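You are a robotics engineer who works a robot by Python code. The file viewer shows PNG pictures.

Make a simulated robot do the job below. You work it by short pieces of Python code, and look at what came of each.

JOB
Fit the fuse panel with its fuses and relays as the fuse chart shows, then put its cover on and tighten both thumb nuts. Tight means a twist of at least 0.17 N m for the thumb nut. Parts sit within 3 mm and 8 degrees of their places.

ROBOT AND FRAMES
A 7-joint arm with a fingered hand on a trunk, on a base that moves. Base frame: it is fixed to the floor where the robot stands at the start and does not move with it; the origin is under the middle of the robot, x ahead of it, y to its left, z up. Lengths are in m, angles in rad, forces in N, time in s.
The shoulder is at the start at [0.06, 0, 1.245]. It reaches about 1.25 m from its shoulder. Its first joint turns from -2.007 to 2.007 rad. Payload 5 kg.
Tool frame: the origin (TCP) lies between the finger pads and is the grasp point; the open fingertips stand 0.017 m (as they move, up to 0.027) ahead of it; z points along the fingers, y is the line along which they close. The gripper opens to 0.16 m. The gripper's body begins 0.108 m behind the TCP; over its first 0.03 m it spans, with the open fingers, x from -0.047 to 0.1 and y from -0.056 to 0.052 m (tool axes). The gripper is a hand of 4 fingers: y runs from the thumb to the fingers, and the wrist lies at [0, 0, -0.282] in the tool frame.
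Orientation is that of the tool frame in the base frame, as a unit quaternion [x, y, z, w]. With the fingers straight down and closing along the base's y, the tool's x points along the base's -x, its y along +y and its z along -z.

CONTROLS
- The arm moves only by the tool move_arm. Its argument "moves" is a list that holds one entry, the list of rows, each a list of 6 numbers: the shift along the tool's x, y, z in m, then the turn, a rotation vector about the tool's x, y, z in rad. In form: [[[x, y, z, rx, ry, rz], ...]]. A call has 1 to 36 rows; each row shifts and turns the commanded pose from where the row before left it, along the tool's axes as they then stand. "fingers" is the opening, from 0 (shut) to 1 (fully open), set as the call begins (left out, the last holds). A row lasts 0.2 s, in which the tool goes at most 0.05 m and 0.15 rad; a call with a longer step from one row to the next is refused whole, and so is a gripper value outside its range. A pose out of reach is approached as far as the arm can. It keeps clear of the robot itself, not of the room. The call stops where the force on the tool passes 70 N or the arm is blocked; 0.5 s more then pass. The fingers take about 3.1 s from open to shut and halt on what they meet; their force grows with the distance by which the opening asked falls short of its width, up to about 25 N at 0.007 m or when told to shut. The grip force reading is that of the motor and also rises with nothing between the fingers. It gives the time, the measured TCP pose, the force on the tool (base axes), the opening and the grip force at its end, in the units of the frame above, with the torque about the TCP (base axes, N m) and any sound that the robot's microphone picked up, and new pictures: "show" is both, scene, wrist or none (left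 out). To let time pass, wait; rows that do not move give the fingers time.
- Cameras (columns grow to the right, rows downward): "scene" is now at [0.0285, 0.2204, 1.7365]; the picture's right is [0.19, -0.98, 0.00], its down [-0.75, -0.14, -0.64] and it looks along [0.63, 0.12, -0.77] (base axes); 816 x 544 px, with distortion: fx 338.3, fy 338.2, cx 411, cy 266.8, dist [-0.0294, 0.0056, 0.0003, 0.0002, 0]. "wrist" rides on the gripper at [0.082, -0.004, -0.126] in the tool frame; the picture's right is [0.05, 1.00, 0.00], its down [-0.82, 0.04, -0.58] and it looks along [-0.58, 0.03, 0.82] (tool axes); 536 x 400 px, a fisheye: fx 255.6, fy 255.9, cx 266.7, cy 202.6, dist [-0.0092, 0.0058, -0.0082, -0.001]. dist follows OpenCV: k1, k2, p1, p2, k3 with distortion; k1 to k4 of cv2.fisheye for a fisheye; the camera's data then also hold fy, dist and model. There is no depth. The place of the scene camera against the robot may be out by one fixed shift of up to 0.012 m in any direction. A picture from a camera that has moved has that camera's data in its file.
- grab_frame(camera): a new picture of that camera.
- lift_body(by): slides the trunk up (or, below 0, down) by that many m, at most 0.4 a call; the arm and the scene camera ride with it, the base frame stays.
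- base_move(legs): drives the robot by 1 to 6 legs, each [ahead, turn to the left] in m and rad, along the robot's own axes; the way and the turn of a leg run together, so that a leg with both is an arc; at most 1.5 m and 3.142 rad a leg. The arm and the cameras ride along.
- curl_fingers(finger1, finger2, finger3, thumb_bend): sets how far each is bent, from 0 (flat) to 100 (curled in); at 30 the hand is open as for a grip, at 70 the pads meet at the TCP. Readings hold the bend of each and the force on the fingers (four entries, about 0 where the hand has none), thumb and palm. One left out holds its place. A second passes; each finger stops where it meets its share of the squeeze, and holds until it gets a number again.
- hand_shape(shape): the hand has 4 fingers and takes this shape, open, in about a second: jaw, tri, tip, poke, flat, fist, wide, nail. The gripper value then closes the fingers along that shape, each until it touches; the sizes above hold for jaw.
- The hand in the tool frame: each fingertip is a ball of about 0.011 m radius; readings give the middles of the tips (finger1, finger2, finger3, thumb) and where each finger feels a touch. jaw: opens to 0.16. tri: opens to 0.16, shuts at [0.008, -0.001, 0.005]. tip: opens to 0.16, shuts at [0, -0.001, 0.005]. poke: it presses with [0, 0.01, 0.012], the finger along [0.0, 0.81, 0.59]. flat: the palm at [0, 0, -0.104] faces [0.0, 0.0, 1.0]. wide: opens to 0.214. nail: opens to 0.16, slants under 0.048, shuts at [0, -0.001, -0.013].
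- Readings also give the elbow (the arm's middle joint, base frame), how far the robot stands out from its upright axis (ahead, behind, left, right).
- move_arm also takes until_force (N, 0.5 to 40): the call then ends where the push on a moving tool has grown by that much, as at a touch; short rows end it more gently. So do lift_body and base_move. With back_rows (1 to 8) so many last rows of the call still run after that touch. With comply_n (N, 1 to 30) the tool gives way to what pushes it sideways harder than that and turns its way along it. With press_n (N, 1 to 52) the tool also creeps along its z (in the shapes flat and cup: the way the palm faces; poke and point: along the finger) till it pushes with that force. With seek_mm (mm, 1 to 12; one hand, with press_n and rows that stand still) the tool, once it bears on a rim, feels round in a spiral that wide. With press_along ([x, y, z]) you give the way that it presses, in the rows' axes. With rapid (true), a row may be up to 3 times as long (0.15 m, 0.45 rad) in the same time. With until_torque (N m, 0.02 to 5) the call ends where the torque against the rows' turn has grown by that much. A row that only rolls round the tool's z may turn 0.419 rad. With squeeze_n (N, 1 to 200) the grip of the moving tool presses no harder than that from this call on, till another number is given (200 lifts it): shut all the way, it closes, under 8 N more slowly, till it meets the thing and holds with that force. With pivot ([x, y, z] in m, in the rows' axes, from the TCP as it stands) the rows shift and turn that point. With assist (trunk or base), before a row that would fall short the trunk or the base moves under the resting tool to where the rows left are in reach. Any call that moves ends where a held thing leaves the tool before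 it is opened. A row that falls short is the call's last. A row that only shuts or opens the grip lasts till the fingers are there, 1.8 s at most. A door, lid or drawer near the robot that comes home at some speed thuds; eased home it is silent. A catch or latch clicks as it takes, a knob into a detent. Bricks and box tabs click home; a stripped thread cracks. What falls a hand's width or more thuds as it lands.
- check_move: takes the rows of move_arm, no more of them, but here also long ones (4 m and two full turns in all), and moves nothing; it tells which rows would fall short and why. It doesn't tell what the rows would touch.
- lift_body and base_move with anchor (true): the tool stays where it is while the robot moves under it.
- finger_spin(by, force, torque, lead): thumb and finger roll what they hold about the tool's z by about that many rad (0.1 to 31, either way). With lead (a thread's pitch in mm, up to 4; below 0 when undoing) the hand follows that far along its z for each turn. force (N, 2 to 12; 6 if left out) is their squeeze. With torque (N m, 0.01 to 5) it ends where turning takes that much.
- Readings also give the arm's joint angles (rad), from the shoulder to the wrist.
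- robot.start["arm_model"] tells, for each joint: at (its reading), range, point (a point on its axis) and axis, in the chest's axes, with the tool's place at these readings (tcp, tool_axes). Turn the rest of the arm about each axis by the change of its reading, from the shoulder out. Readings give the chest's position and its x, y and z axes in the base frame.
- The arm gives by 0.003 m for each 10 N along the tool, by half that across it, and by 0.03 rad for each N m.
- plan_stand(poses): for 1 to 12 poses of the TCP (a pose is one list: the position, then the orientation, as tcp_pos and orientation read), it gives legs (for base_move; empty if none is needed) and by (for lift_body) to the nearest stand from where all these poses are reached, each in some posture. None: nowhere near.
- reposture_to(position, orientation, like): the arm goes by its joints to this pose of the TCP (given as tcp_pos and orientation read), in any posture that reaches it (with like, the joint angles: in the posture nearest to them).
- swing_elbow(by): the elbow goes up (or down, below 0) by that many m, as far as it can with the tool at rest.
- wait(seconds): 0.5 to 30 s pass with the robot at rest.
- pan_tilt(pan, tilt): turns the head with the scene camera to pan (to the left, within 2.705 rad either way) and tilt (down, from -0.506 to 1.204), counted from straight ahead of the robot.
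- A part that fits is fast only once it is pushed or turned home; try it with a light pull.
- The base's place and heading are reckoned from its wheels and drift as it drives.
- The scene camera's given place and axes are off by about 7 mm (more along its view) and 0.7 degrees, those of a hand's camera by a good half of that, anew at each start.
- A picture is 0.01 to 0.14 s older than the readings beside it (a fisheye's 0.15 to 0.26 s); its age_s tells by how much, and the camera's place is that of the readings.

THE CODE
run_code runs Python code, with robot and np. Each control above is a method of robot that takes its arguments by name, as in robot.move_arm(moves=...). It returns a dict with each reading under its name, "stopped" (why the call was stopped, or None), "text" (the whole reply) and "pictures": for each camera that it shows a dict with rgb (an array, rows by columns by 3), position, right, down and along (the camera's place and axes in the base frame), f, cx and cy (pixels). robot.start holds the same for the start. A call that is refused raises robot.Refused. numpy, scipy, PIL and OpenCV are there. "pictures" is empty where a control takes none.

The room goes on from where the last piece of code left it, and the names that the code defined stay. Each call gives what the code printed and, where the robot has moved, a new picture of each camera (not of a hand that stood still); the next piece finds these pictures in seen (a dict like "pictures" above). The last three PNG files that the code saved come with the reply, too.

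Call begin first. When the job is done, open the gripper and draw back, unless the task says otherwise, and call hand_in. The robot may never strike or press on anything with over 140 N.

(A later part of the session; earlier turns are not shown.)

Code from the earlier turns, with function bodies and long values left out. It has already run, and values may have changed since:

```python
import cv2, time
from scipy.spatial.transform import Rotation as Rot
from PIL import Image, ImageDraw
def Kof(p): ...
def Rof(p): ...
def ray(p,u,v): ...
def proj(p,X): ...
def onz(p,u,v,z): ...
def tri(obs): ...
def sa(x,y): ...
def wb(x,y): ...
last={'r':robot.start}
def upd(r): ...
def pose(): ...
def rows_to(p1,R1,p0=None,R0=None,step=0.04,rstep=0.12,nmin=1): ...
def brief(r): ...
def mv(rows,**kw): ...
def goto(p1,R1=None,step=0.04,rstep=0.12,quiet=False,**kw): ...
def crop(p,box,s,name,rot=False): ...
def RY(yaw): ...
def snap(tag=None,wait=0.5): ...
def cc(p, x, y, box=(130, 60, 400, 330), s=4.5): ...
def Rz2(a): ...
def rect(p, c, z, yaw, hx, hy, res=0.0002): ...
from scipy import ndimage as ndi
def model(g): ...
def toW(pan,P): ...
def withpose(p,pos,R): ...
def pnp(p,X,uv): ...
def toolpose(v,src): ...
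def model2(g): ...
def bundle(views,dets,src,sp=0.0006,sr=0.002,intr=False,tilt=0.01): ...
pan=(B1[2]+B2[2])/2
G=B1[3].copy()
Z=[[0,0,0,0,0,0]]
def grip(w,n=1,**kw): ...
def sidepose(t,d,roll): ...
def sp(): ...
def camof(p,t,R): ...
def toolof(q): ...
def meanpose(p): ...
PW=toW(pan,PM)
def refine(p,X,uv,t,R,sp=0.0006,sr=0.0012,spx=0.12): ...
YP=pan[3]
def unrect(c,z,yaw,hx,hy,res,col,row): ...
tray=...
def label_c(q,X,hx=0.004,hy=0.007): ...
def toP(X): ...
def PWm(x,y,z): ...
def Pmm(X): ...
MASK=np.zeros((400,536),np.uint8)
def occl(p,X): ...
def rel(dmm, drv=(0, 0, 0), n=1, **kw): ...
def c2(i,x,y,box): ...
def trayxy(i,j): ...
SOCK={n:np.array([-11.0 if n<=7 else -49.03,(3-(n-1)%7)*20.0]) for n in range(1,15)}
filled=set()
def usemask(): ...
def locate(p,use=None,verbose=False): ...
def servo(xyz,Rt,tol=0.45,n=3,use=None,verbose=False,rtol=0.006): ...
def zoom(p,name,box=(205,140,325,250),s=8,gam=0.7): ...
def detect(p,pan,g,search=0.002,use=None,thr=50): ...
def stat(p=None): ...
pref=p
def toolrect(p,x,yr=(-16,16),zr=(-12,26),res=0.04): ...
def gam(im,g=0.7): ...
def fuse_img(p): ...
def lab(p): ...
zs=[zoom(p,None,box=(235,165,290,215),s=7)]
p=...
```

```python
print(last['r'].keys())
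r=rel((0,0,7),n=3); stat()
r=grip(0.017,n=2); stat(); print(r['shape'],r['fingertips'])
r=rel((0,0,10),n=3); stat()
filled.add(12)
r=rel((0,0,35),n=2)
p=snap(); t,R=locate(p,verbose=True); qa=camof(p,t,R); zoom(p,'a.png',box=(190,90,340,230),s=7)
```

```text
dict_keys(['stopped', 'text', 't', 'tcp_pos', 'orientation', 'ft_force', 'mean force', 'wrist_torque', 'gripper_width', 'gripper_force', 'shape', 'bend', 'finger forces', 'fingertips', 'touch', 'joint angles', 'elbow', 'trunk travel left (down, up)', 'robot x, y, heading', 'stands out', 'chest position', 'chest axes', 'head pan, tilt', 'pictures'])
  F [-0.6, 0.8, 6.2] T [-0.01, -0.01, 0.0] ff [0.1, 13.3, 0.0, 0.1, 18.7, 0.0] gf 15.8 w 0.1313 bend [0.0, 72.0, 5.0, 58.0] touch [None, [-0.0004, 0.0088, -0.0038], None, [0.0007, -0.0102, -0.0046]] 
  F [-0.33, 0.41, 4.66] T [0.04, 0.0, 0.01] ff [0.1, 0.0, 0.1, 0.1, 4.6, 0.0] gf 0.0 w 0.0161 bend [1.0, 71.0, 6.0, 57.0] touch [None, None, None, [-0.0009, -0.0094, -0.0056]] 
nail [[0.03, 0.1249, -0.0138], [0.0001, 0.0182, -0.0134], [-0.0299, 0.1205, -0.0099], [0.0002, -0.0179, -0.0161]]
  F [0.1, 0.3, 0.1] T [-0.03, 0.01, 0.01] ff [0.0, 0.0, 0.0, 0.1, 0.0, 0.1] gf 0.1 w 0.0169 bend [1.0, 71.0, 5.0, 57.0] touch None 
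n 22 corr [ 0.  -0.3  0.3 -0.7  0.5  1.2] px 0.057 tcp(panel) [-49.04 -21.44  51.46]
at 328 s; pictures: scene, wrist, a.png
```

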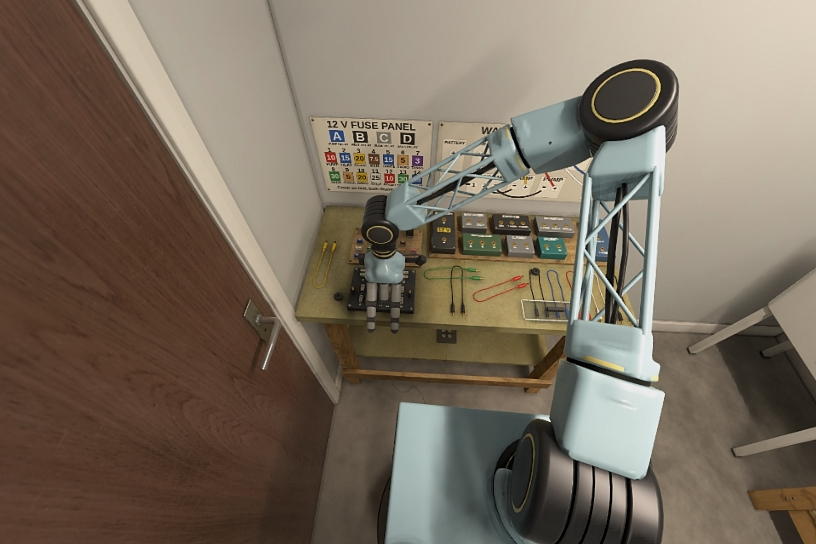

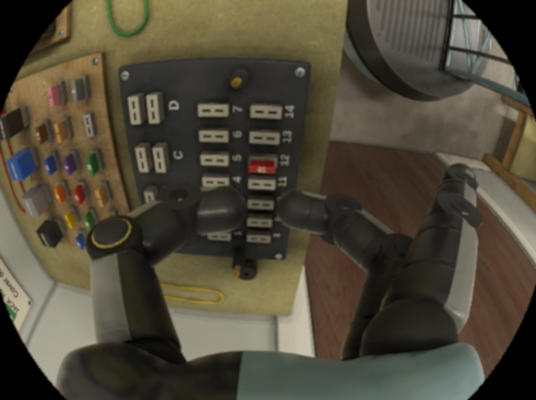

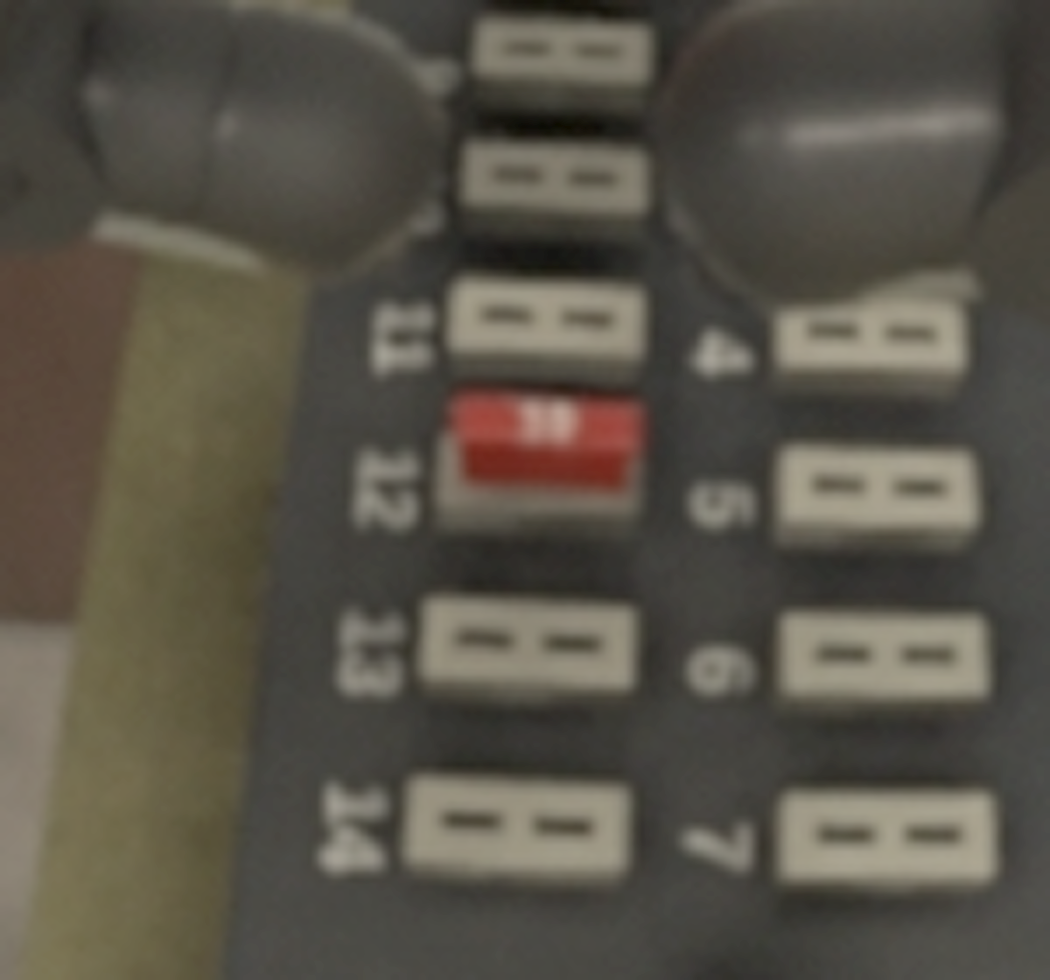

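```python
TILT=0.035
def RT(yaw,tilt): return RY(yaw)*Rot.from_rotvec([tilt,0,0])
RELY={'A':63.0,'B':21.0,'C':-21.0,'D':-63.0}
holding=[False]
MASK2=MASK.copy(); MASK2[179:215,240:285]=1
def occl(p,X):
    uv=np.round(proj(p,X)).astype(int)
    ins=(uv[:,0]>5)&(uv[:,0]<530)&(uv[:,1]>5)&(uv[:,1]<395)
    M=MASK2 if holding[0] else MASK
    o=~ins; o[ins]=M[uv[ins,1],uv[ins,0]]>0
    C=toP(p['position'])[0]*1000;P=toP(X)*1000
    for n in filled:
        if isinstance(n,int): c=SOCK[n];lo=np.r_[c-[12.5,4.5],0];hi=np.r_[c+[12.5,4.5],13]
        else: c=np.array([42,RELY[n]]);lo=np.r_[c-15,0];hi=np.r_[c+15,30]
        D=C-P
        with np.errstate(divide='ignore',invalid='ignore'):
            t1=(lo-P)/D;t2=(hi-P)/D
        o|=(np.minimum(t1,t2).max(1)<np.maximum(t1,t2).min(1))&(np.maximum(t1,t2).min(1)>0)
    return o
def locate(p,use=None,verbose=False):
    t,R=meanpose(p); q=camof(p,t,R)
    u=usemask() if use is None else use
    d,off=detect(q,pan,G[:8],search=0.0024,use=u)
    p['nslot']=len(d)
    if len(d)<2:
        if verbose: print('no slots; tcp(panel)',Pmm(t).round(2))
        p['loc']=(t,R);return t,R
    t2,R2,x,e=refine(p,PW[d[:,0].astype(int)],d[:,1:],t,R)
    if verbose: print('n',len(d),'corr',(x*1000).round(1),'px',round(e,3),'tcp(panel)',Pmm(t2).round(2))
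    p['loc']=(t2,R2);return t2,R2
def vrect(q,x,yr,zr,res=0.1):   # vertical plane x=const in the panel frame; left=+y, up=+z
    Y,Zz=np.meshgrid(np.arange(yr[1],yr[0],-res)-res/2,np.arange(zr[1],zr[0],-res)-res/2)
    uv=proj(q,toW(pan,np.c_[np.full(Y.size,x),Y.ravel(),Zz.ravel()]/1000)).astype(np.float32)
    return cv2.remap(q['rgb'],uv[:,0].reshape(Y.shape),uv[:,1].reshape(Y.shape),cv2.INTER_CUBIC)
def peak(a):
    k=int(np.argmax(a)); 
    if 0<k<len(a)-1: k=k+0.5*(a[k-1]-a[k+1])/(a[k-1]-2*a[k]+a[k+1]+1e-12)
    return k
def holder(p,ij,dbg=False):
    q=camof(p,*p['loc']);c=trayxy(*ij)
    im=vrect(q,c[0]-4.5,(c[1]-16,c[1]+16),(-26,-6)); f=im.astype(float)
    s=ndi.gaussian_filter((f[...,0]-f[...,2])/(f[...,0]+f[...,2]+1),3)
    pz=np.gradient(s[:,80:240].mean(1)); kz=80+peak(pz[80:170]); zb=-6-(kz+.5)*0.1
    py=np.gradient(s[int(kz)-45:int(kz)-15].mean(0))
    kl=20+peak(-py[20:80]);kr=240+peak(py[240:300])
    dy=16-((kl+kr)/2+.5)*0.1
    return (dy,zb,(kr-kl)*0.1,im) if dbg else (dy,zb,(kr-kl)*0.1)
print(holder(pref,(2,4)))
ij=(2,0);xy=trayxy(*ij)+np.array([0,0.6]);RP=RT(YP,TILT)
r=goto(PWm(*xy,60),RP,fingers=0.0135/0.16,rstep=0.14); r=goto(PWm(*xy,14),RP,step=0.02)
ims=[]
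for k in range(2):
    p=servo([*xy,3],RP,n=1,verbose=True); o=holder(p,ij,True); print(o[:3]); ims.append(o[3])
stat(); zoom(p,'a.png',s=6); Image.fromarray(gam(np.hstack(ims))).resize((1280,400)).save('b.png')
```

```text
(np.float64(-0.0896960339071704), np.float64(-17.61343587715172), np.float64(21.531620234921757))
t 330.8 pos [0.719, 0.6244, 0.9351] q [-0.117, 0.993, -0.016, 0.001] F [-0.3, 0.7, 0.5] T [0.02, -0.03, 0.01] w 0.0128 ff [0.1, 0.0, 0.1, 0.1, 0.0, 0.0] stop None
t 331.8 pos [0.7178, 0.6248, 0.8886] q [-0.12, 0.993, -0.016, 0.003] F [0.1, -0.5, 0.3] T [0.03, -0.01, 0.0] w 0.0128 ff [0.0, 0.0, 0.0, 0.0, 0.0, 0.0] stop None
n 20 corr [-0.3  0.3 -0.  -0.3  1.2 -0.9] px 0.03 tcp(panel) [111.59  96.6   14.16]
n 18 corr [-0.6 -0.1  0.5 -0.2  0.5 -2. ] px 0.045 tcp(panel) [113.4   95.33   3.77]
at [113.4   95.33   3.77] rot err [0.004  0.0039 0.0008] iters 1
(np.float64(-0.14279530697359277), np.float64(-18.0267906973441), np.float64(22.271721355256037))
n 18 corr [-0.4 -0.1  0.2 -0.4  0.5 -2.1] px 0.037 tcp(panel) [113.46  95.3    3.62]
n 18 corr [-0.5 -0.  -0.1 -0.4  1.1 -1.1] px 0.04 tcp(panel) [112.47  95.02   2.97]
at [112.47  95.02   2.97] rot err [ 0.0012 -0.0026 -0.0056] iters 1
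(np.float64(-0.2701949746360519), np.float64(-18.734657140092537), np.float64(21.780377705472244))
  F [0.14, -0.39, 0.0] T [-0.01, 0.02, -0.01] ff [0.1, 0.0, 0.0, 0.0, 0.0, 0.0] gf 0.0 w 0.0128 bend [1.0, 72.0, 1.0, 58.0] touch None
at 335 s; pictures: scene, wrist, a.png, b.png
```

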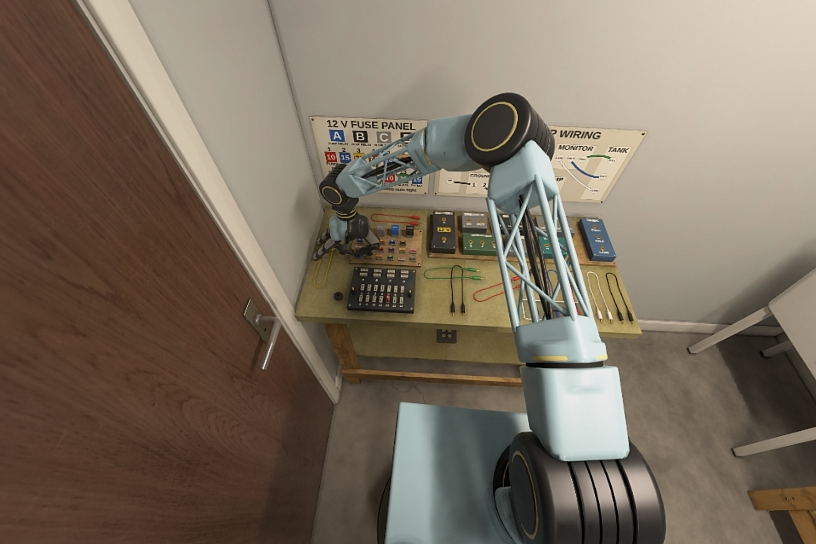

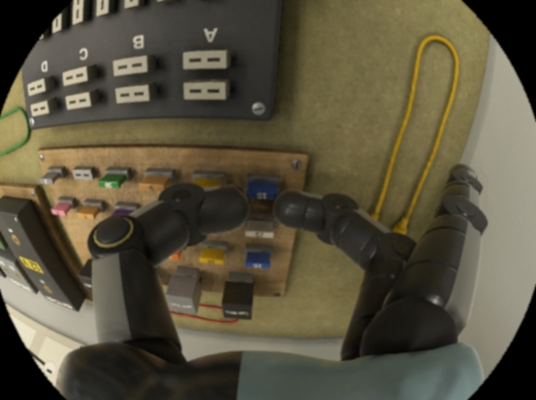

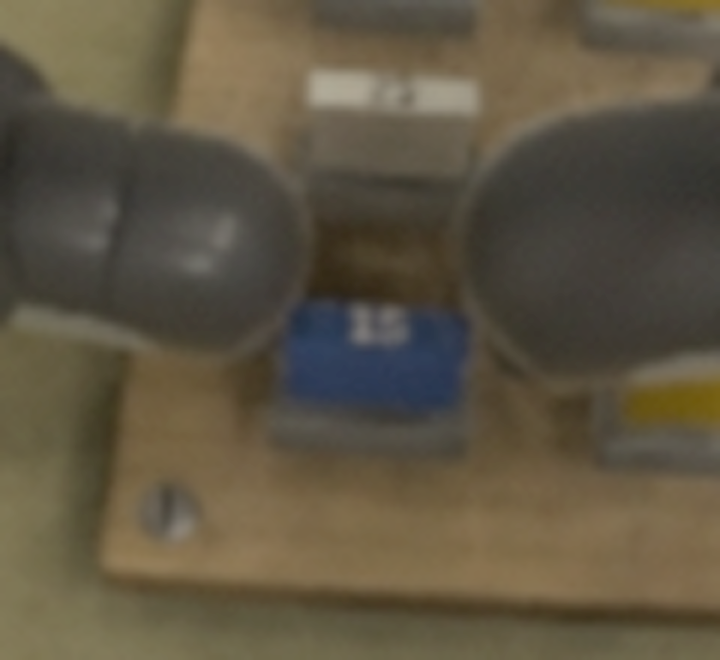

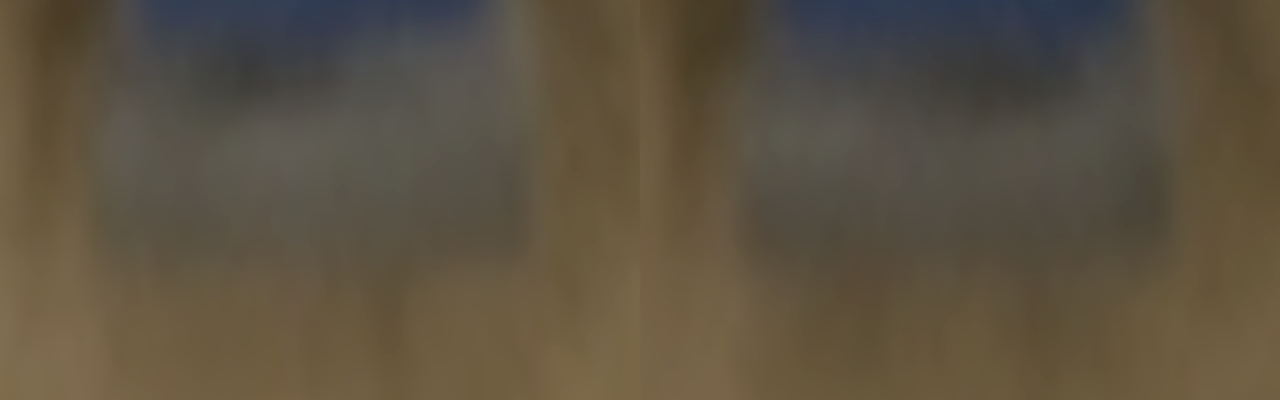

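```python
def heard(r): return [l for l in r['text'].split('\n') if 'heard' in l]
def tloc(p,ij):
    t,R=locate(p); P=Pmm(t); dy,zb,wd=holder(p,ij)
    if 20.5<wd<23.5 and abs(dy)<2.5:
        k=0.5 if p['nslot']>=8 else 1.0
        P=P-np.array([0,k*(dy+0.1),0])
    return P,R,(round(dy,2),round(zb,1),round(wd,1),p['nslot'])
def hover_pick(ij,tilt):
    xy=trayxy(*ij)+np.array([0,0.55]);RP=RT(YP,tilt)
    P0=Pmm(pose()[0])
    if np.linalg.norm(P0[:2]-xy)>5:
        assert P0[2]>45
        r=goto(PWm(*xy,60),RP,fingers=0.0143/0.16,squeeze_n=200,rstep=0.14,quiet=True); r=goto(PWm(*xy,16),RP,step=0.02,quiet=True)
        assert not r['stopped']
    for k in range(7):
        p=snap();P,R,info=tloc(p,ij);e=np.r_[xy,3]-P;er=(RP*R.inv()).as_rotvec()
        if abs(e[0])<0.9 and abs(e[1])<0.4 and abs(e[2])<1.2 and np.abs(er).max()<0.009: break
        if k<6: rel(e*(1 if k<2 else 0.7),er if np.abs(er).max()>0.005 else (0,0,0),n=2 if abs(e[2])>4 else 1)
    print('hover',P.round(2),er.round(3),info,'w',last['r']['gripper_width'],'it',k)
    return p,P
G_={}
def pick(ij,tilt=TILT):
    holding[0]=False
    for att in range(3):
        p,P=hover_pick(ij,tilt)
        r=rel((0,0,-3.3-P[2]),n=12,until_force=6)
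        p=snap();P,R,info=tloc(p,ij);print('down',P.round(2),info,bool(r['stopped']));stat()
        if P[2]<-0.7 or (P[2]<-0.2 and p['nslot']<8 and not any(tc is not None and abs(tc[1])<0.015 for tc in (last['r'].get('touch') or []))): break
        rel((0,0,5),n=2)
    else: raise RuntimeError('cannot get down')
    z0=zoom(p,None,s=4)
    grip(0.005,n=1,squeeze_n=1.5); grip(0.0078,n=1,squeeze_n=200); stat()
    upd(robot.curl_fingers(finger1=0,finger3=0)); p=snap(); stat()
    P,R,info=tloc(p,ij);print('gripped',P.round(2),info);z1=zoom(p,None,s=4)
    ff=last['r']['finger forces']
    G_.update(ij=ij,P=P,tilt=tilt)
    if min(ff[1],ff[4])<3: Image.fromarray(np.hstack([z0,z1])).save('a.png'); raise RuntimeError('no grip')
    r=rel((0,0,5.5),n=4);p=snap();stat();z2=zoom(p,None,s=4);ff=last['r']['finger forces']
    Image.fromarray(np.hstack([z0,z1,z2])).save('a.png')
    if min(ff[1],ff[4])<3 or r['stopped']: raise RuntimeError('lost')
    holding[0]=True
def carry(n):
    RI=RT(YP+np.pi/2,G_['tilt']);tg=SOCK[n]
    r=rel((0,0,10),n=3); assert not r['stopped'],r['stopped']
    r=rel((0,0,45),n=4); assert not r['stopped'],r['stopped']
    r=goto(PWm(*tg,58),RI,step=0.015,rstep=0.11,quiet=True); assert not r['stopped']
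    r=goto(PWm(*tg,32),RI,step=0.01,quiet=True); assert not r['stopped']
    p=servo([*tg,30],RI,n=1,tol=1.0); stat()
    ff=last['r']['finger forces']; assert min(ff[1],ff[4])>3,'lost'
    return p
def levelrect(p,tilt,x=0,yr=(-14,14),zr=(-8,26),res=0.05):
    q=camof(p,np.zeros(3),Rot.from_rotvec([tilt,0,0]))
    Y,Zz=np.meshgrid(np.arange(yr[1],yr[0],-res)-res/2,np.arange(zr[0],zr[1],res)+res/2)
    uv=proj(q,np.c_[np.full(Y.size,x),Y.ravel(),Zz.ravel()]/1000).astype(np.float32)
    return cv2.remap(p['rgb'],uv[:,0].reshape(Y.shape),uv[:,1].reshape(Y.shape),cv2.INTER_CUBIC)
r=grip(0.0143,n=3); stat()
pick((2,0)); p=carry(2)
Image.fromarray(gam(levelrect(p,TILT))).save('b.png')
```

```text
F [0.1, -0.28, 0.06] T [0.01, 0.0, 0.0] ff [0.0, 0.0, 0.0, 0.1, 0.0, 0.0] gf 0.1 w 0.0128 bend [1.0, 72.0, 1.0, 58.0] touch None 
hover [111.63  95.05   2.92] [ 0.001 -0.002  0.003] (np.float64(0.3), np.float64(-18.1), np.float64(22.7), 19) w 0.0128 it 1
down [112.12  95.6   -2.19] (np.float64(-0.14), np.float64(-19.3), np.float64(22.1), 17) False
  F [-0.16, -0.02, 2.89] T [-0.06, -0.01, 0.03] ff [0.1, 0.0, 0.1, 0.1, 2.8, 0.0] gf 0.0 w 0.0132 bend [1.0, 72.0, 1.0, 58.0] touch [None, None, None, [-0.0002, -0.0256, -0.003]] 
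  F [-0.16, -0.41, 2.85] T [-0.06, -0.01, 0.01] ff [0.1, 17.0, 0.0, 0.1, 13.9, 0.1] gf 11.2 w 0.0105 bend [15.0, 72.0, 17.0, 58.0] touch [None, [0.0003, 0.0087, -0.0041], None, [-0.0005, -0.0117, -0.002]] 
  F [-0.26, -0.92, 2.88] T [-0.04, 0.0, 0.04] ff [0.0, 16.5, 0.0, 0.1, 12.4, 0.0] gf 14.8 w 0.1286 bend [3.0, 72.0, 1.0, 58.0] touch [None, [-0.0006, 0.0093, -0.0046], None, [0.0, -0.0135, -0.0013]] 
gripped [112.19  95.12  -2.15] (np.float64(0.04), np.float64(-18.1), np.float64(22.7), 18)
  F [0.22, -0.35, -0.09] T [-0.01, -0.01, 0.01] ff [0.1, 16.4, 0.1, 0.0, 9.0, 0.1] gf 12.9 w 0.1287 bend [3.0, 72.0, 1.0, 58.0] touch [None, [0.0003, 0.008, -0.0042], None, [0.0004, -0.0103, -0.0026]] 
at [-11.39  40.04  30.04] rot err [ 0.0047 -0.0021  0.0004] iters 1
  F [-0.18, 0.15, -0.28] T [0.0, 0.01, -0.03] ff [0.1, 17.3, 0.0, 0.1, 8.8, 0.1] gf 13.6 w 0.1287 bend [3.0, 72.0, 1.0, 58.0] touch [None, [0.0003, 0.0094, -0.0042], None, [0.0, -0.0094, -0.002]]
at 354 s; pictures: scene, wrist, a.png, b.png
```

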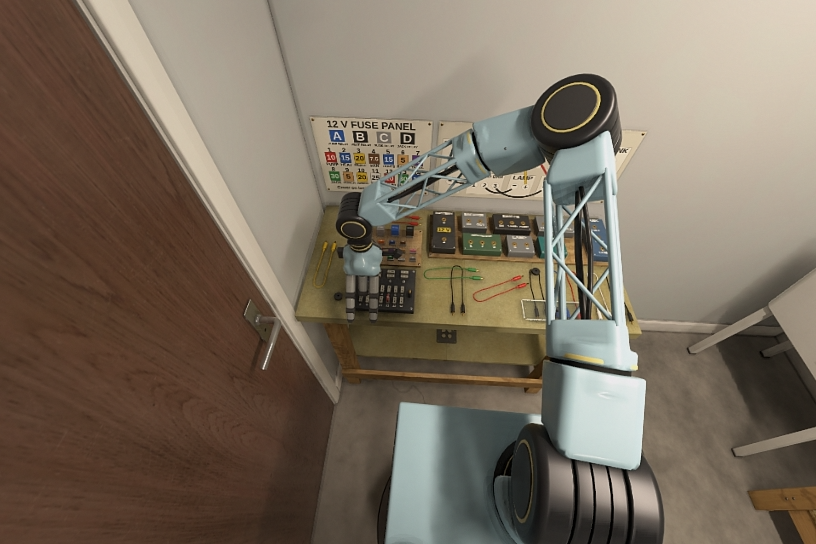

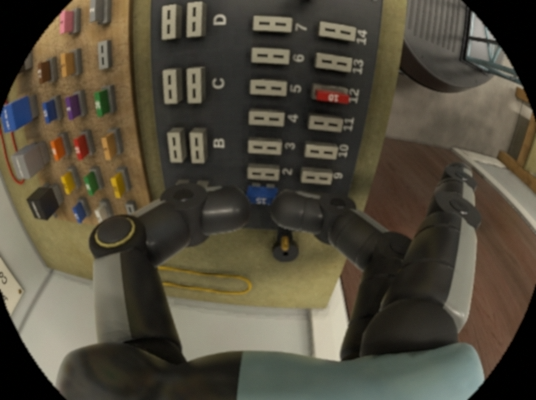

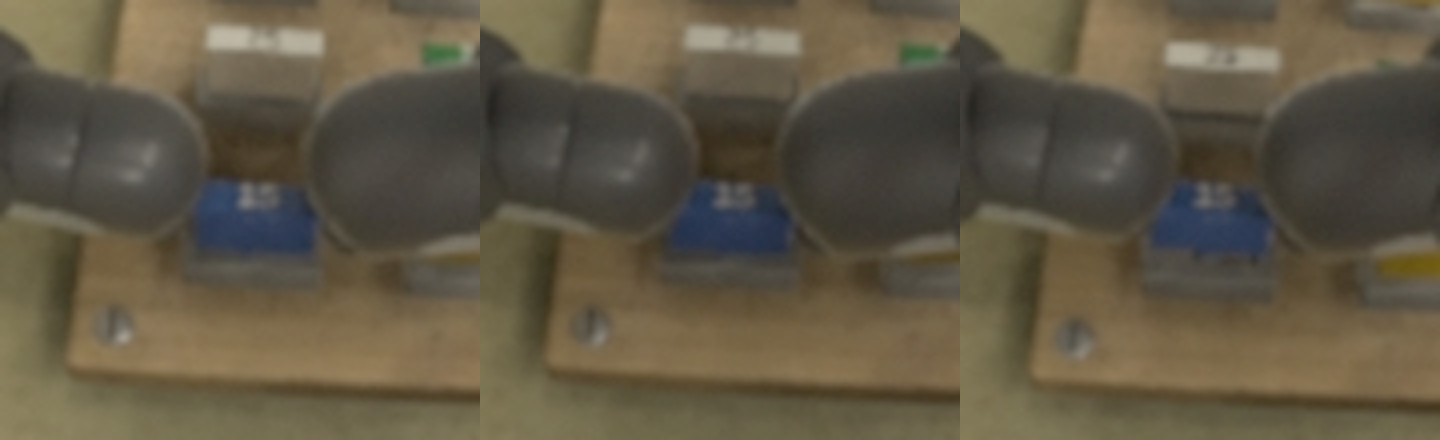

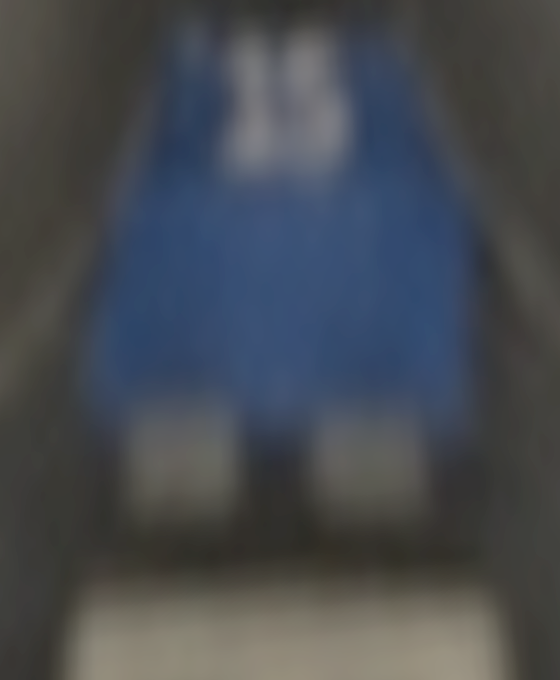

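```python
def blades(p):
    im=levelrect(p,G_['tilt']).astype(float); res=0.05
    L=ndi.gaussian_filter(im.min(2),3); ys=14-(np.arange(L.shape[1])+.5)*res; zs=-8+(np.arange(L.shape[0])+.5)*res
    ztip=20.1-(0.75-G_['P'][2]); yc=0; zt=ztip+0.5
    for it in range(3):
        pr=L[(zs>zt-2.6)&(zs<zt-0.8)].mean(0); sc=[];cs=np.arange(-2.5,2.5,0.05)
        for c in cs:
            d=np.abs(np.abs(ys-c)-4.65); sc.append(pr[d<2.6].mean()-pr[(d>2.6)&(d<4.6)].mean())
        yc=cs[0]+0.05*peak(ndi.gaussian_filter1d(np.array(sc),2)); con=max(sc)
        d=np.abs(np.abs(ys-yc)-4.65); pz=-np.gradient(ndi.gaussian_filter1d(L[:,d<2].mean(1)-L[:,np.abs(ys-yc)<1].mean(1),4))
        m=np.where((zs>ztip-2.5)&(zs<ztip+4))[0]; zt=zs[m[0]]+res*peak(pz[m])
    dxv=(zt-0.45-ztip)/1.68; dxp=G_['P'][0]-trayxy(*G_['ij'])[0]
    print('blades y %.2f tip %.2f (exp %.2f) dx vision %.2f pick %.2f contrast %.0f'%(yc,zt,ztip,dxv,dxp,con))
    return yc,ztip,dxv,dxp,con
def align(tg,z,RI,tol=0.35,n=6):
    for k in range(n+1):
        p=snap();t,R=locate(p);P=Pmm(t);e=np.r_[tg,z]-P;er=(RI*R.inv()).as_rotvec()
        if (abs(e[0])<tol+0.1 and abs(e[1])<tol and abs(e[2])<0.9 and np.abs(er).max()<0.012) or k==n: break
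        e[2]=e[2] if abs(e[2])>0.6 else 0
        rel(e*(1 if k<2 else 0.75),er if np.abs(er).max()>0.007 else (0,0,0),n=3 if abs(e[2])>3 else 1)
    print('  aligned',P.round(2),'err',e.round(2),'n',p['nslot'],'it',k)
    return p,P
def enter(n,p):
    RI=RT(YP+np.pi/2,G_['tilt'])
    yc,zt,dxv,dxp,con=blades(p)
    Image.fromarray(gam(levelrect(p,G_['tilt']))).save('b.png')
    assert con>6 and abs(dxv-dxp)<1.6,'check blades'
    dx=0.6*dxv+0.4*dxp
    zs=[]
    for att,oy in enumerate((0,0,0.6,-0.6)):
        tg=SOCK[n]+np.array([yc,dx+oy])
        if att==0: align(tg,zt+5,RI,tol=0.6,n=1)
        p,P=align(tg,zt+1.6,RI); zs.append(zoom(p,None,box=(235,165,290,215),s=6))
        r=rel((0,0,zt-2.6-P[2]),n=9,until_force=3.5)
        p=snap();P=Pmm(locate(p)[0]);F=last['r']['mean force'];zs.append(zoom(p,None,box=(235,165,290,215),s=6))
        print('  enter',P.round(2),'depth %.2f'%(zt-P[2]),'F',F,bool(r['stopped']))
        Image.fromarray(np.hstack(zs[-4:])).save('c.png')
        if zt-P[2]>1.15 and F[2]<2.6: return True
        if zt-P[2]>1.7: return True
        rel((0,0,3),n=2)
    return False
def push(fmax=19):
    got=False
    for k in range(9):
        r=rel((0,0,-2.5),n=4,until_force=12); h=heard(r)
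        r=upd(robot.wait(seconds=0.5)); h+=heard(r)
        print('  push z %.1f'%Pmm(r['tcp_pos'])[2],r['mean force'],r['finger forces'][1],r['finger forces'][4],h)
        got=got or any('snap' in x for x in h)
        if got or r['mean force'][2]>fmax: break
    return got
def release(n):
    F=last['r']['mean force'][2]
    rel((0,0,max(0,F-2)*0.33),n=3)
    grip(0.0185,n=2); rel((0,0,10),n=3); stat(); holding[0]=False; filled.add(n)
    r=rel((0,0,40),n=2); p=snap(); locate(p); zoom(p,'a.png',box=(190,90,340,230),s=5); return p
ok=enter(2,p); print(ok)
if ok:
    got=push(); print('snap',got)
    if got: release(2)
```

```text
blades y 0.14 tip 18.07 (exp 17.20) dx vision 0.25 pick -0.16 contrast 20
  aligned [-10.99  40.37  21.66] err [ 0.13 -0.28  0.54] n 30 it 1
  aligned [-11.07  40.39  18.66] err [ 0.21 -0.3   0.14] n 30 it 6
  enter [-10.5   40.46  15.48] depth 1.72 F [0.01, -0.55, 2.77] False
True
  push z 14.8 [0.49, -0.83, 5.31] 24.0 10.9 []
  push z 11.3 [-0.5, -1.6, 7.53] 25.3 15.5 []
  push z 11.6 [-0.1, -1.84, 9.43] 29.7 16.9 []
  push z 9.7 [0.64, -2.5, 11.14] 32.4 17.6 []
  push z 8.8 [0.05, -3.17, 16.36] 32.9 20.0 []
  push z 7.5 [-0.34, -2.68, 16.67] 28.6 18.1 ['heard: snap']
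snap True
  F [-0.6, 0.5, -0.1] T [-0.01, 0.0, 0.01] ff [0.0, 0.1, 0.0, 0.0, 0.0, 0.1] gf 0.0 w 0.0185 bend [1.0, 71.0, 1.0, 56.0] touch None
at 379 s; pictures: scene, wrist, b.png, c.png, a.png
```

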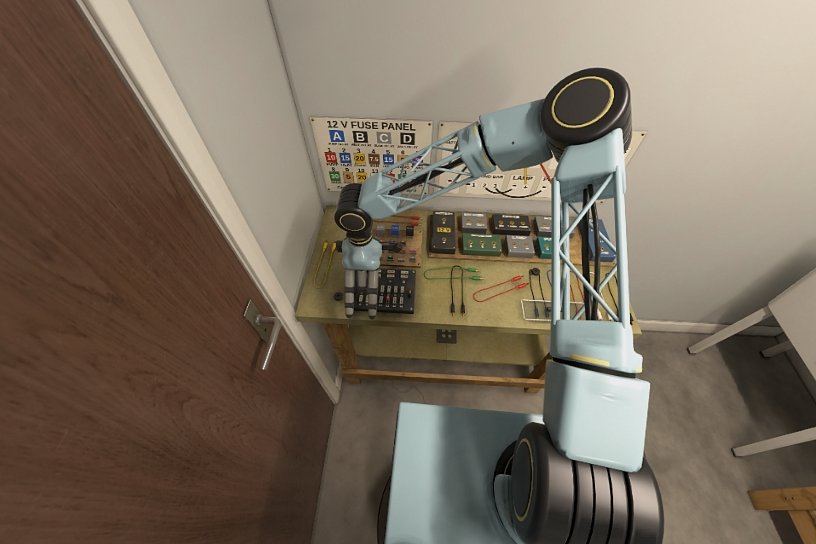

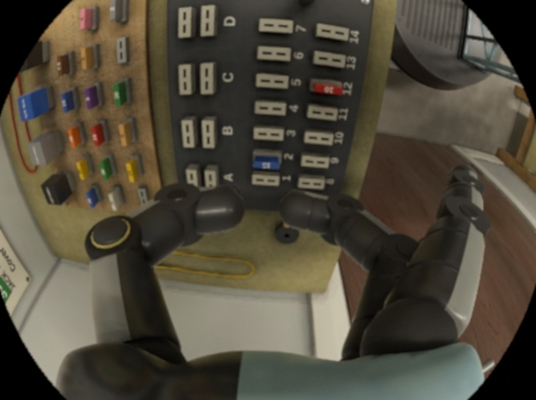

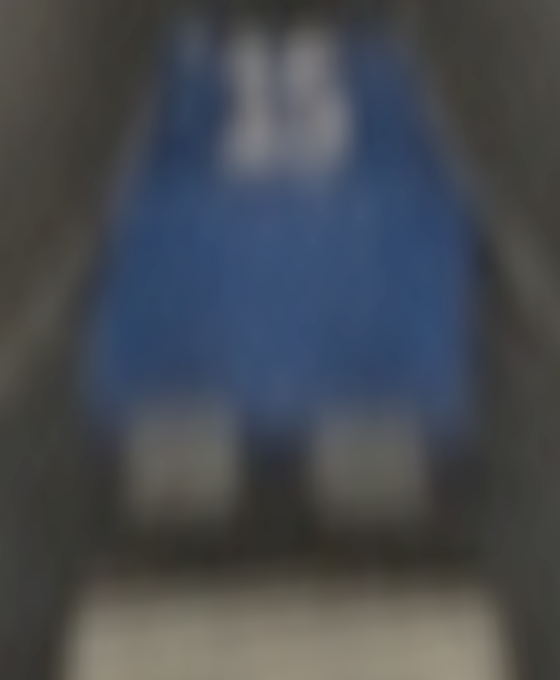

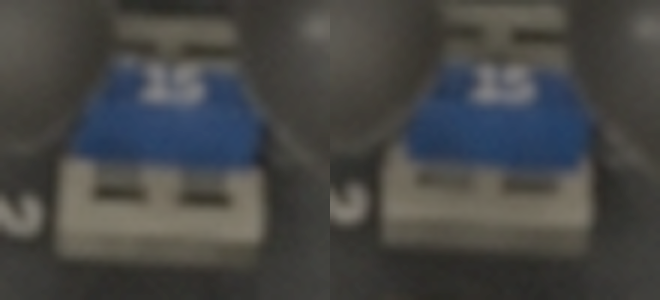

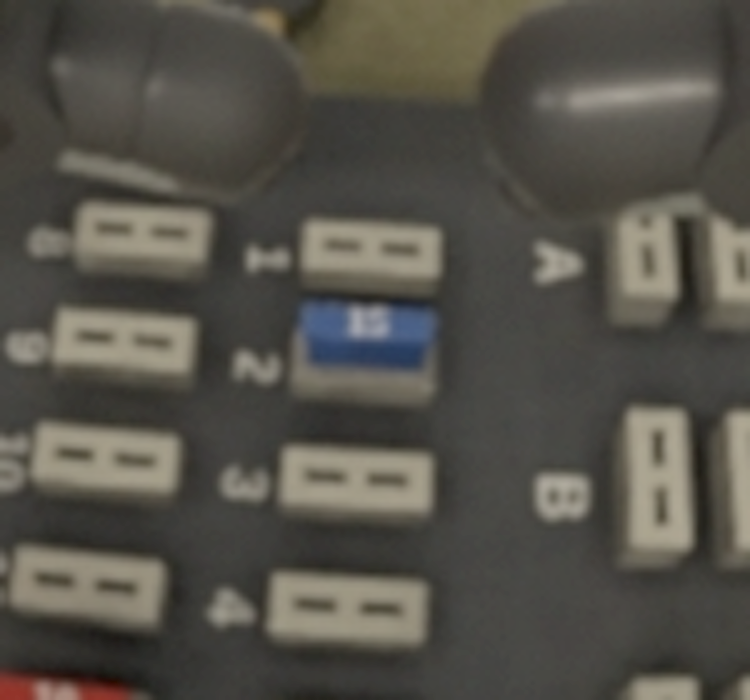

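```python
def toppress(n,fmax=22):
    RI=RY(YP+np.pi/2);tg=SOCK[n]
    grip(0.005,n=3)
    r=goto(PWm(*tg,24),RI,step=0.015,quiet=True); align(tg,21,RI,tol=0.8,n=2)
    r=rel((0,0,-11),n=16,until_force=4); p=snap(); z=Pmm(locate(p)[0])[2]; print('  top touch z %.2f'%z,last['r']['mean force'])
    got=push(fmax)
    p=snap(); z=Pmm(locate(p)[0])[2]; print('  top end z %.2f'%z,last['r']['mean force'])
    rel((0,0,14),n=4); rel((0,0,35),n=2); grip(0.0185,n=2)
    p=snap(); locate(p); zoom(p,'a.png',box=(190,90,340,230),s=5)
    return got
def do(ij,n,tilt=TILT):
    print('=====',ij,tray[ij],'->',n)
    pick(ij,tilt); p=carry(n)
    assert enter(n,p),'not entered'
    got=push(); release(n)
    if not got: got=toppress(n)
    print('snap',got); SN[n]=got
SN={12:True,2:True}
do((0,0),5)
```

```text
===== (0, 0) blue -> 5
hover [176.69  95.66   3.06] [-0.001 -0.    -0.002] (np.float64(-0.81), np.float64(-19.1), np.float64(21.8), 0) w 0.0133 it 1
down [177.28  95.01  -2.01] (np.float64(-0.21), np.float64(-18.8), np.float64(22.1), 0) False
  F [-0.29, 0.52, 0.58] T [-0.01, 0.01, -0.02] ff [0.0, 0.0, 0.0, 0.0, 1.1, 0.0] gf 0.1 w 0.0134 bend [1.0, 72.0, 2.0, 58.0] touch [None, None, None, [0.0017, -0.0268, -0.0024]] 
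  F [-0.33, 0.44, 0.55] T [0.02, 0.01, 0.01] ff [0.1, 9.8, 0.0, 0.1, 9.3, 0.1] gf 13.4 w 0.011 bend [11.0, 72.0, 9.0, 58.0] touch [None, [0.0013, 0.0095, -0.0025], None, [0.0012, -0.0107, -0.0014]] 
  F [-0.18, 1.11, -0.21] T [0.03, -0.03, 0.03] ff [0.0, 16.2, 0.0, 0.0, 22.7, 0.0] gf 19.4 w 0.1302 bend [1.0, 73.0, 1.0, 59.0] touch [None, [0.0002, 0.0077, -0.0044], None, [0.0003, -0.0106, -0.0016]] 
gripped [177.46  95.21  -2.25] (np.float64(-0.29), np.float64(-18.6), np.float64(22.1), 0)
  F [0.42, 0.26, -0.08] T [-0.01, -0.02, 0.02] ff [0.0, 15.5, 0.1, 0.0, 24.1, 0.0] gf 19.4 w 0.1302 bend [1.0, 73.0, 1.0, 59.0] touch [None, [-0.0004, 0.0083, -0.0036], None, [0.0005, -0.0111, -0.0016]] 
at [-10.76 -19.32  28.89] rot err [-0.0045  0.0016 -0.0053] iters 1
  F [0.38, 0.1, 0.11] T [-0.02, 0.0, -0.01] ff [0.1, 17.2, 0.0, 0.0, 25.8, 0.1] gf 20.8 w 0.1302 bend [1.0, 73.0, 1.0, 59.0] touch [None, [0.0003, 0.0076, -0.004], None, [-0.0009, -0.0109, -0.0019]] 
blades y -0.84 tip 19.61 (exp 17.10) dx vision 1.23 pick 0.91 contrast 24
  aligned [-11.75 -19.05  22.07] err [-0.09  0.15  0.03] n 24 it 1
  aligned [-12.19 -18.7   18.17] err [ 0.35 -0.2   0.53] n 24 it 1
  enter [-12.07 -18.74  15.67] depth 1.43 F [-0.13, 0.33, 2.58] False
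  push z 14.5 [-0.29, 0.29, 5.75] 20.2 28.7 []
  push z 13.4 [-0.59, 0.8, 8.63] 19.9 30.9 []
  push z 12.5 [-0.58, 0.89, 11.08] 21.8 32.3 []
  push z 9.9 [-0.36, -0.31, 11.46] 26.9 32.5 ['heard: snap']
  F [0.1, 0.5, 0.0] T [-0.02, -0.01, 0.01] ff [0.0, 0.0, 0.1, 0.0, 0.0, 0.1] gf 0.1 w 0.0193 bend [3.0, 71.0, 1.0, 56.0] touch None 
snap True
at 418 s; pictures: scene, wrist, b.png, c.png, a.png
```

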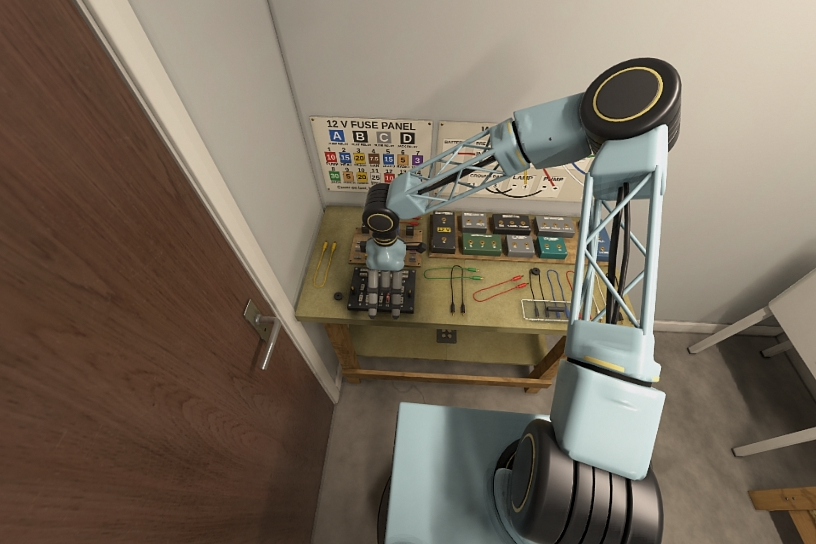

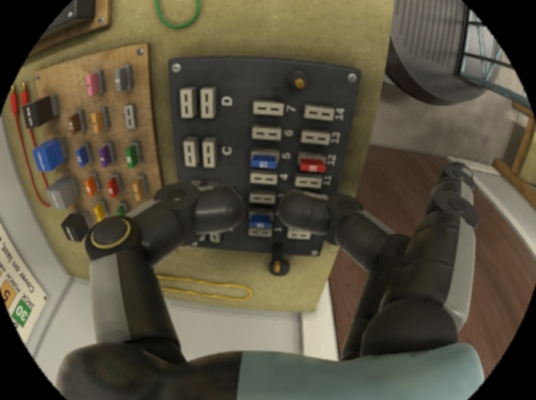

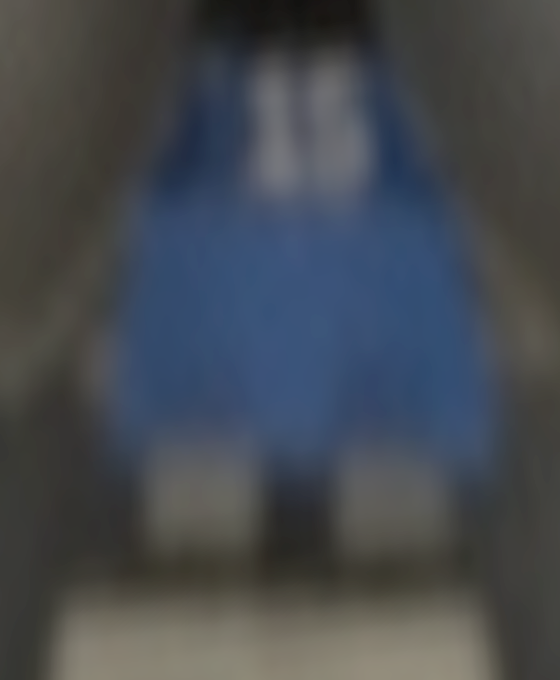

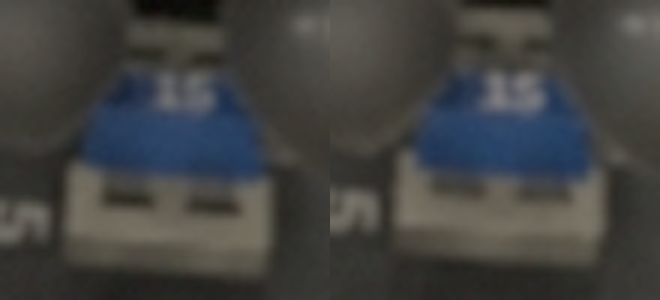

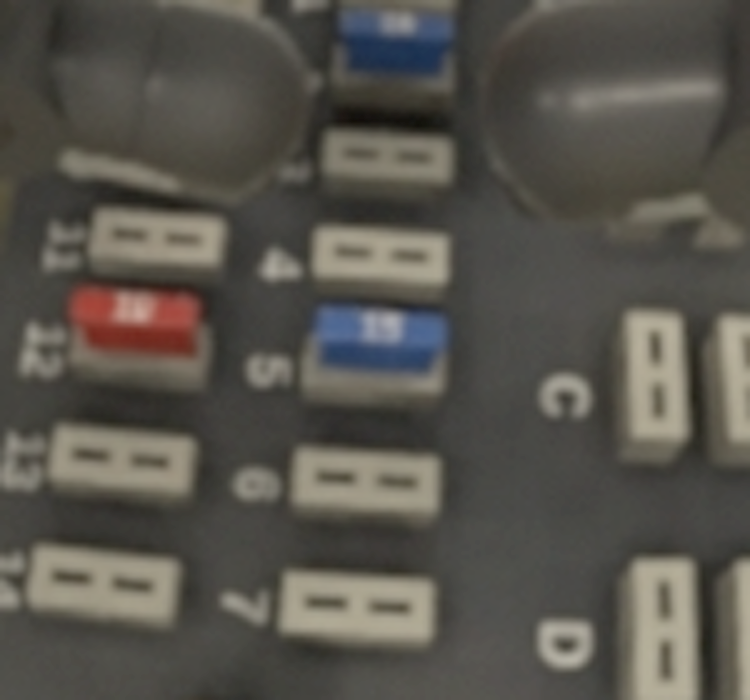

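```python
def pick(ij,tilt=TILT):
    holding[0]=False
    for att in range(3):
        p,P=hover_pick(ij,tilt)
        r=rel((0,0,-3.5-P[2]),n=12,until_force=6)
        p=snap();P,R,info=tloc(p,ij);print('down',P.round(2),[float(x) for x in info],bool(r['stopped']));stat()
        if P[2]<-0.7 or (P[2]<-0.2 and p['nslot']<8 and not any(tc is not None and abs(tc[1])<0.015 for tc in (last['r'].get('touch') or []))): break
        rel((0,0,5),n=2)
    else: raise RuntimeError('cannot get down')
    z0=zoom(p,None,s=4)
    grip(0.005,n=1,squeeze_n=1.5); grip(0.0065,n=1,squeeze_n=10); stat()
    upd(robot.curl_fingers(finger1=0,finger3=0)); mv(Z*2,squeeze_n=200); p=snap(); stat()
    P,R,info=tloc(p,ij);print('gripped',P.round(2));z1=zoom(p,None,s=4)
    ff=last['r']['finger forces']
    G_.update(ij=ij,P=P,tilt=tilt)
    if min(ff[1],ff[4])<3: Image.fromarray(np.hstack([z0,z1])).save('a.png'); raise RuntimeError('no grip')
    r=rel((0,0,5.5),n=4);p=snap();stat();z2=zoom(p,None,s=4);ff=last['r']['finger forces']
    Image.fromarray(np.hstack([z0,z1,z2])).save('a.png')
    if min(ff[1],ff[4])<3 or r['stopped']: raise RuntimeError('lost')
    holding[0]=True
do((1,0),11)
```

```text
===== (1, 0) white -> 11
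hover [144.69  95.34   3.68] [-0.004 -0.     0.004] (np.float64(-0.37), np.float64(-18.1), np.float64(22.7), 12) w 0.0137 it 1
down [145.21  95.79  -2.31] [-0.17, -18.5, 22.3, 12.0] False
  F [0.12, 0.17, 2.87] T [-0.07, -0.05, 0.0] ff [0.0, 0.1, 0.0, 0.0, 2.9, 0.0] gf 0.1 w 0.0145 bend [1.0, 72.0, 1.0, 57.0] touch [None, None, None, [0.0003, -0.0271, -0.0043]] 
  F [-0.15, -0.36, 3.33] T [-0.06, 0.0, 0.0] ff [0.0, 8.1, 0.0, 0.1, 10.5, 0.0] gf 10.1 w 0.0111 bend [19.0, 72.0, 18.0, 58.0] touch [None, [0.0009, 0.0091, -0.0033], None, [0.0008, -0.0126, -0.0029]] 
  F [-0.59, 0.07, 3.27] T [-0.05, -0.03, 0.0] ff [0.0, 8.6, 0.0, 0.0, 11.1, 0.0] gf 9.6 w 0.1324 bend [1.0, 72.0, 0.0, 58.0] touch [None, [0.0018, 0.0095, -0.0027], None, [0.0008, -0.013, -0.0034]] 
gripped [145.27  95.79  -2.33]
  F [0.01, -0.14, 0.24] T [-0.01, 0.0, 0.0] ff [0.0, 8.5, 0.0, 0.0, 8.5, 0.1] gf 8.7 w 0.1324 bend [1.0, 72.0, 0.0, 58.0] touch [None, [0.0014, 0.0091, -0.0033], None, [0.001, -0.0097, -0.0022]] 
at [-49.2    0.35  30.28] rot err [ 0.0009 -0.0028  0.0004] iters 1
  F [-0.33, 0.24, -0.03] T [-0.01, 0.0, -0.03] ff [0.1, 8.9, 0.1, 0.0, 8.1, 0.0] gf 8.4 w 0.1325 bend [1.0, 72.0, 0.0, 58.0] touch [None, [0.0013, 0.0094, -0.0021], None, [0.0006, -0.0096, -0.0024]] 
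blades y -0.79 tip 18.20 (exp 17.02) dx vision 0.43 pick 0.82 contrast 11
  aligned [-48.72  -0.07  22.22] err [-1.1   0.65 -0.2 ] n 23 it 1
  aligned [-50.24   0.4   18.94] err [ 0.42  0.19 -0.33] n 20 it 1
  enter [-49.73   0.76  15.13] depth 1.88 F [-0.05, 0.12, 0.15] True
  push z 14.6 [-0.37, 0.13, 3.12] 10.6 9.1 []
  push z 13.0 [-0.55, -0.19, 6.94] 11.4 12.8 []
  push z 11.7 [0.48, 0.15, 10.87] 11.7 14.5 []
  push z 8.2 [1.31, 1.1, 9.55] 11.6 14.1 ['heard: snap']
  F [0.3, -0.7, -0.6] T [-0.01, 0.0, 0.02] ff [0.0, 0.0, 0.0, 0.0, 0.0, 0.1] gf 0.1 w 0.0188 bend [2.0, 71.0, 1.0, 56.0] touch None 
snap True
at 458 s; pictures: scene, wrist, b.png, c.png, a.png
```

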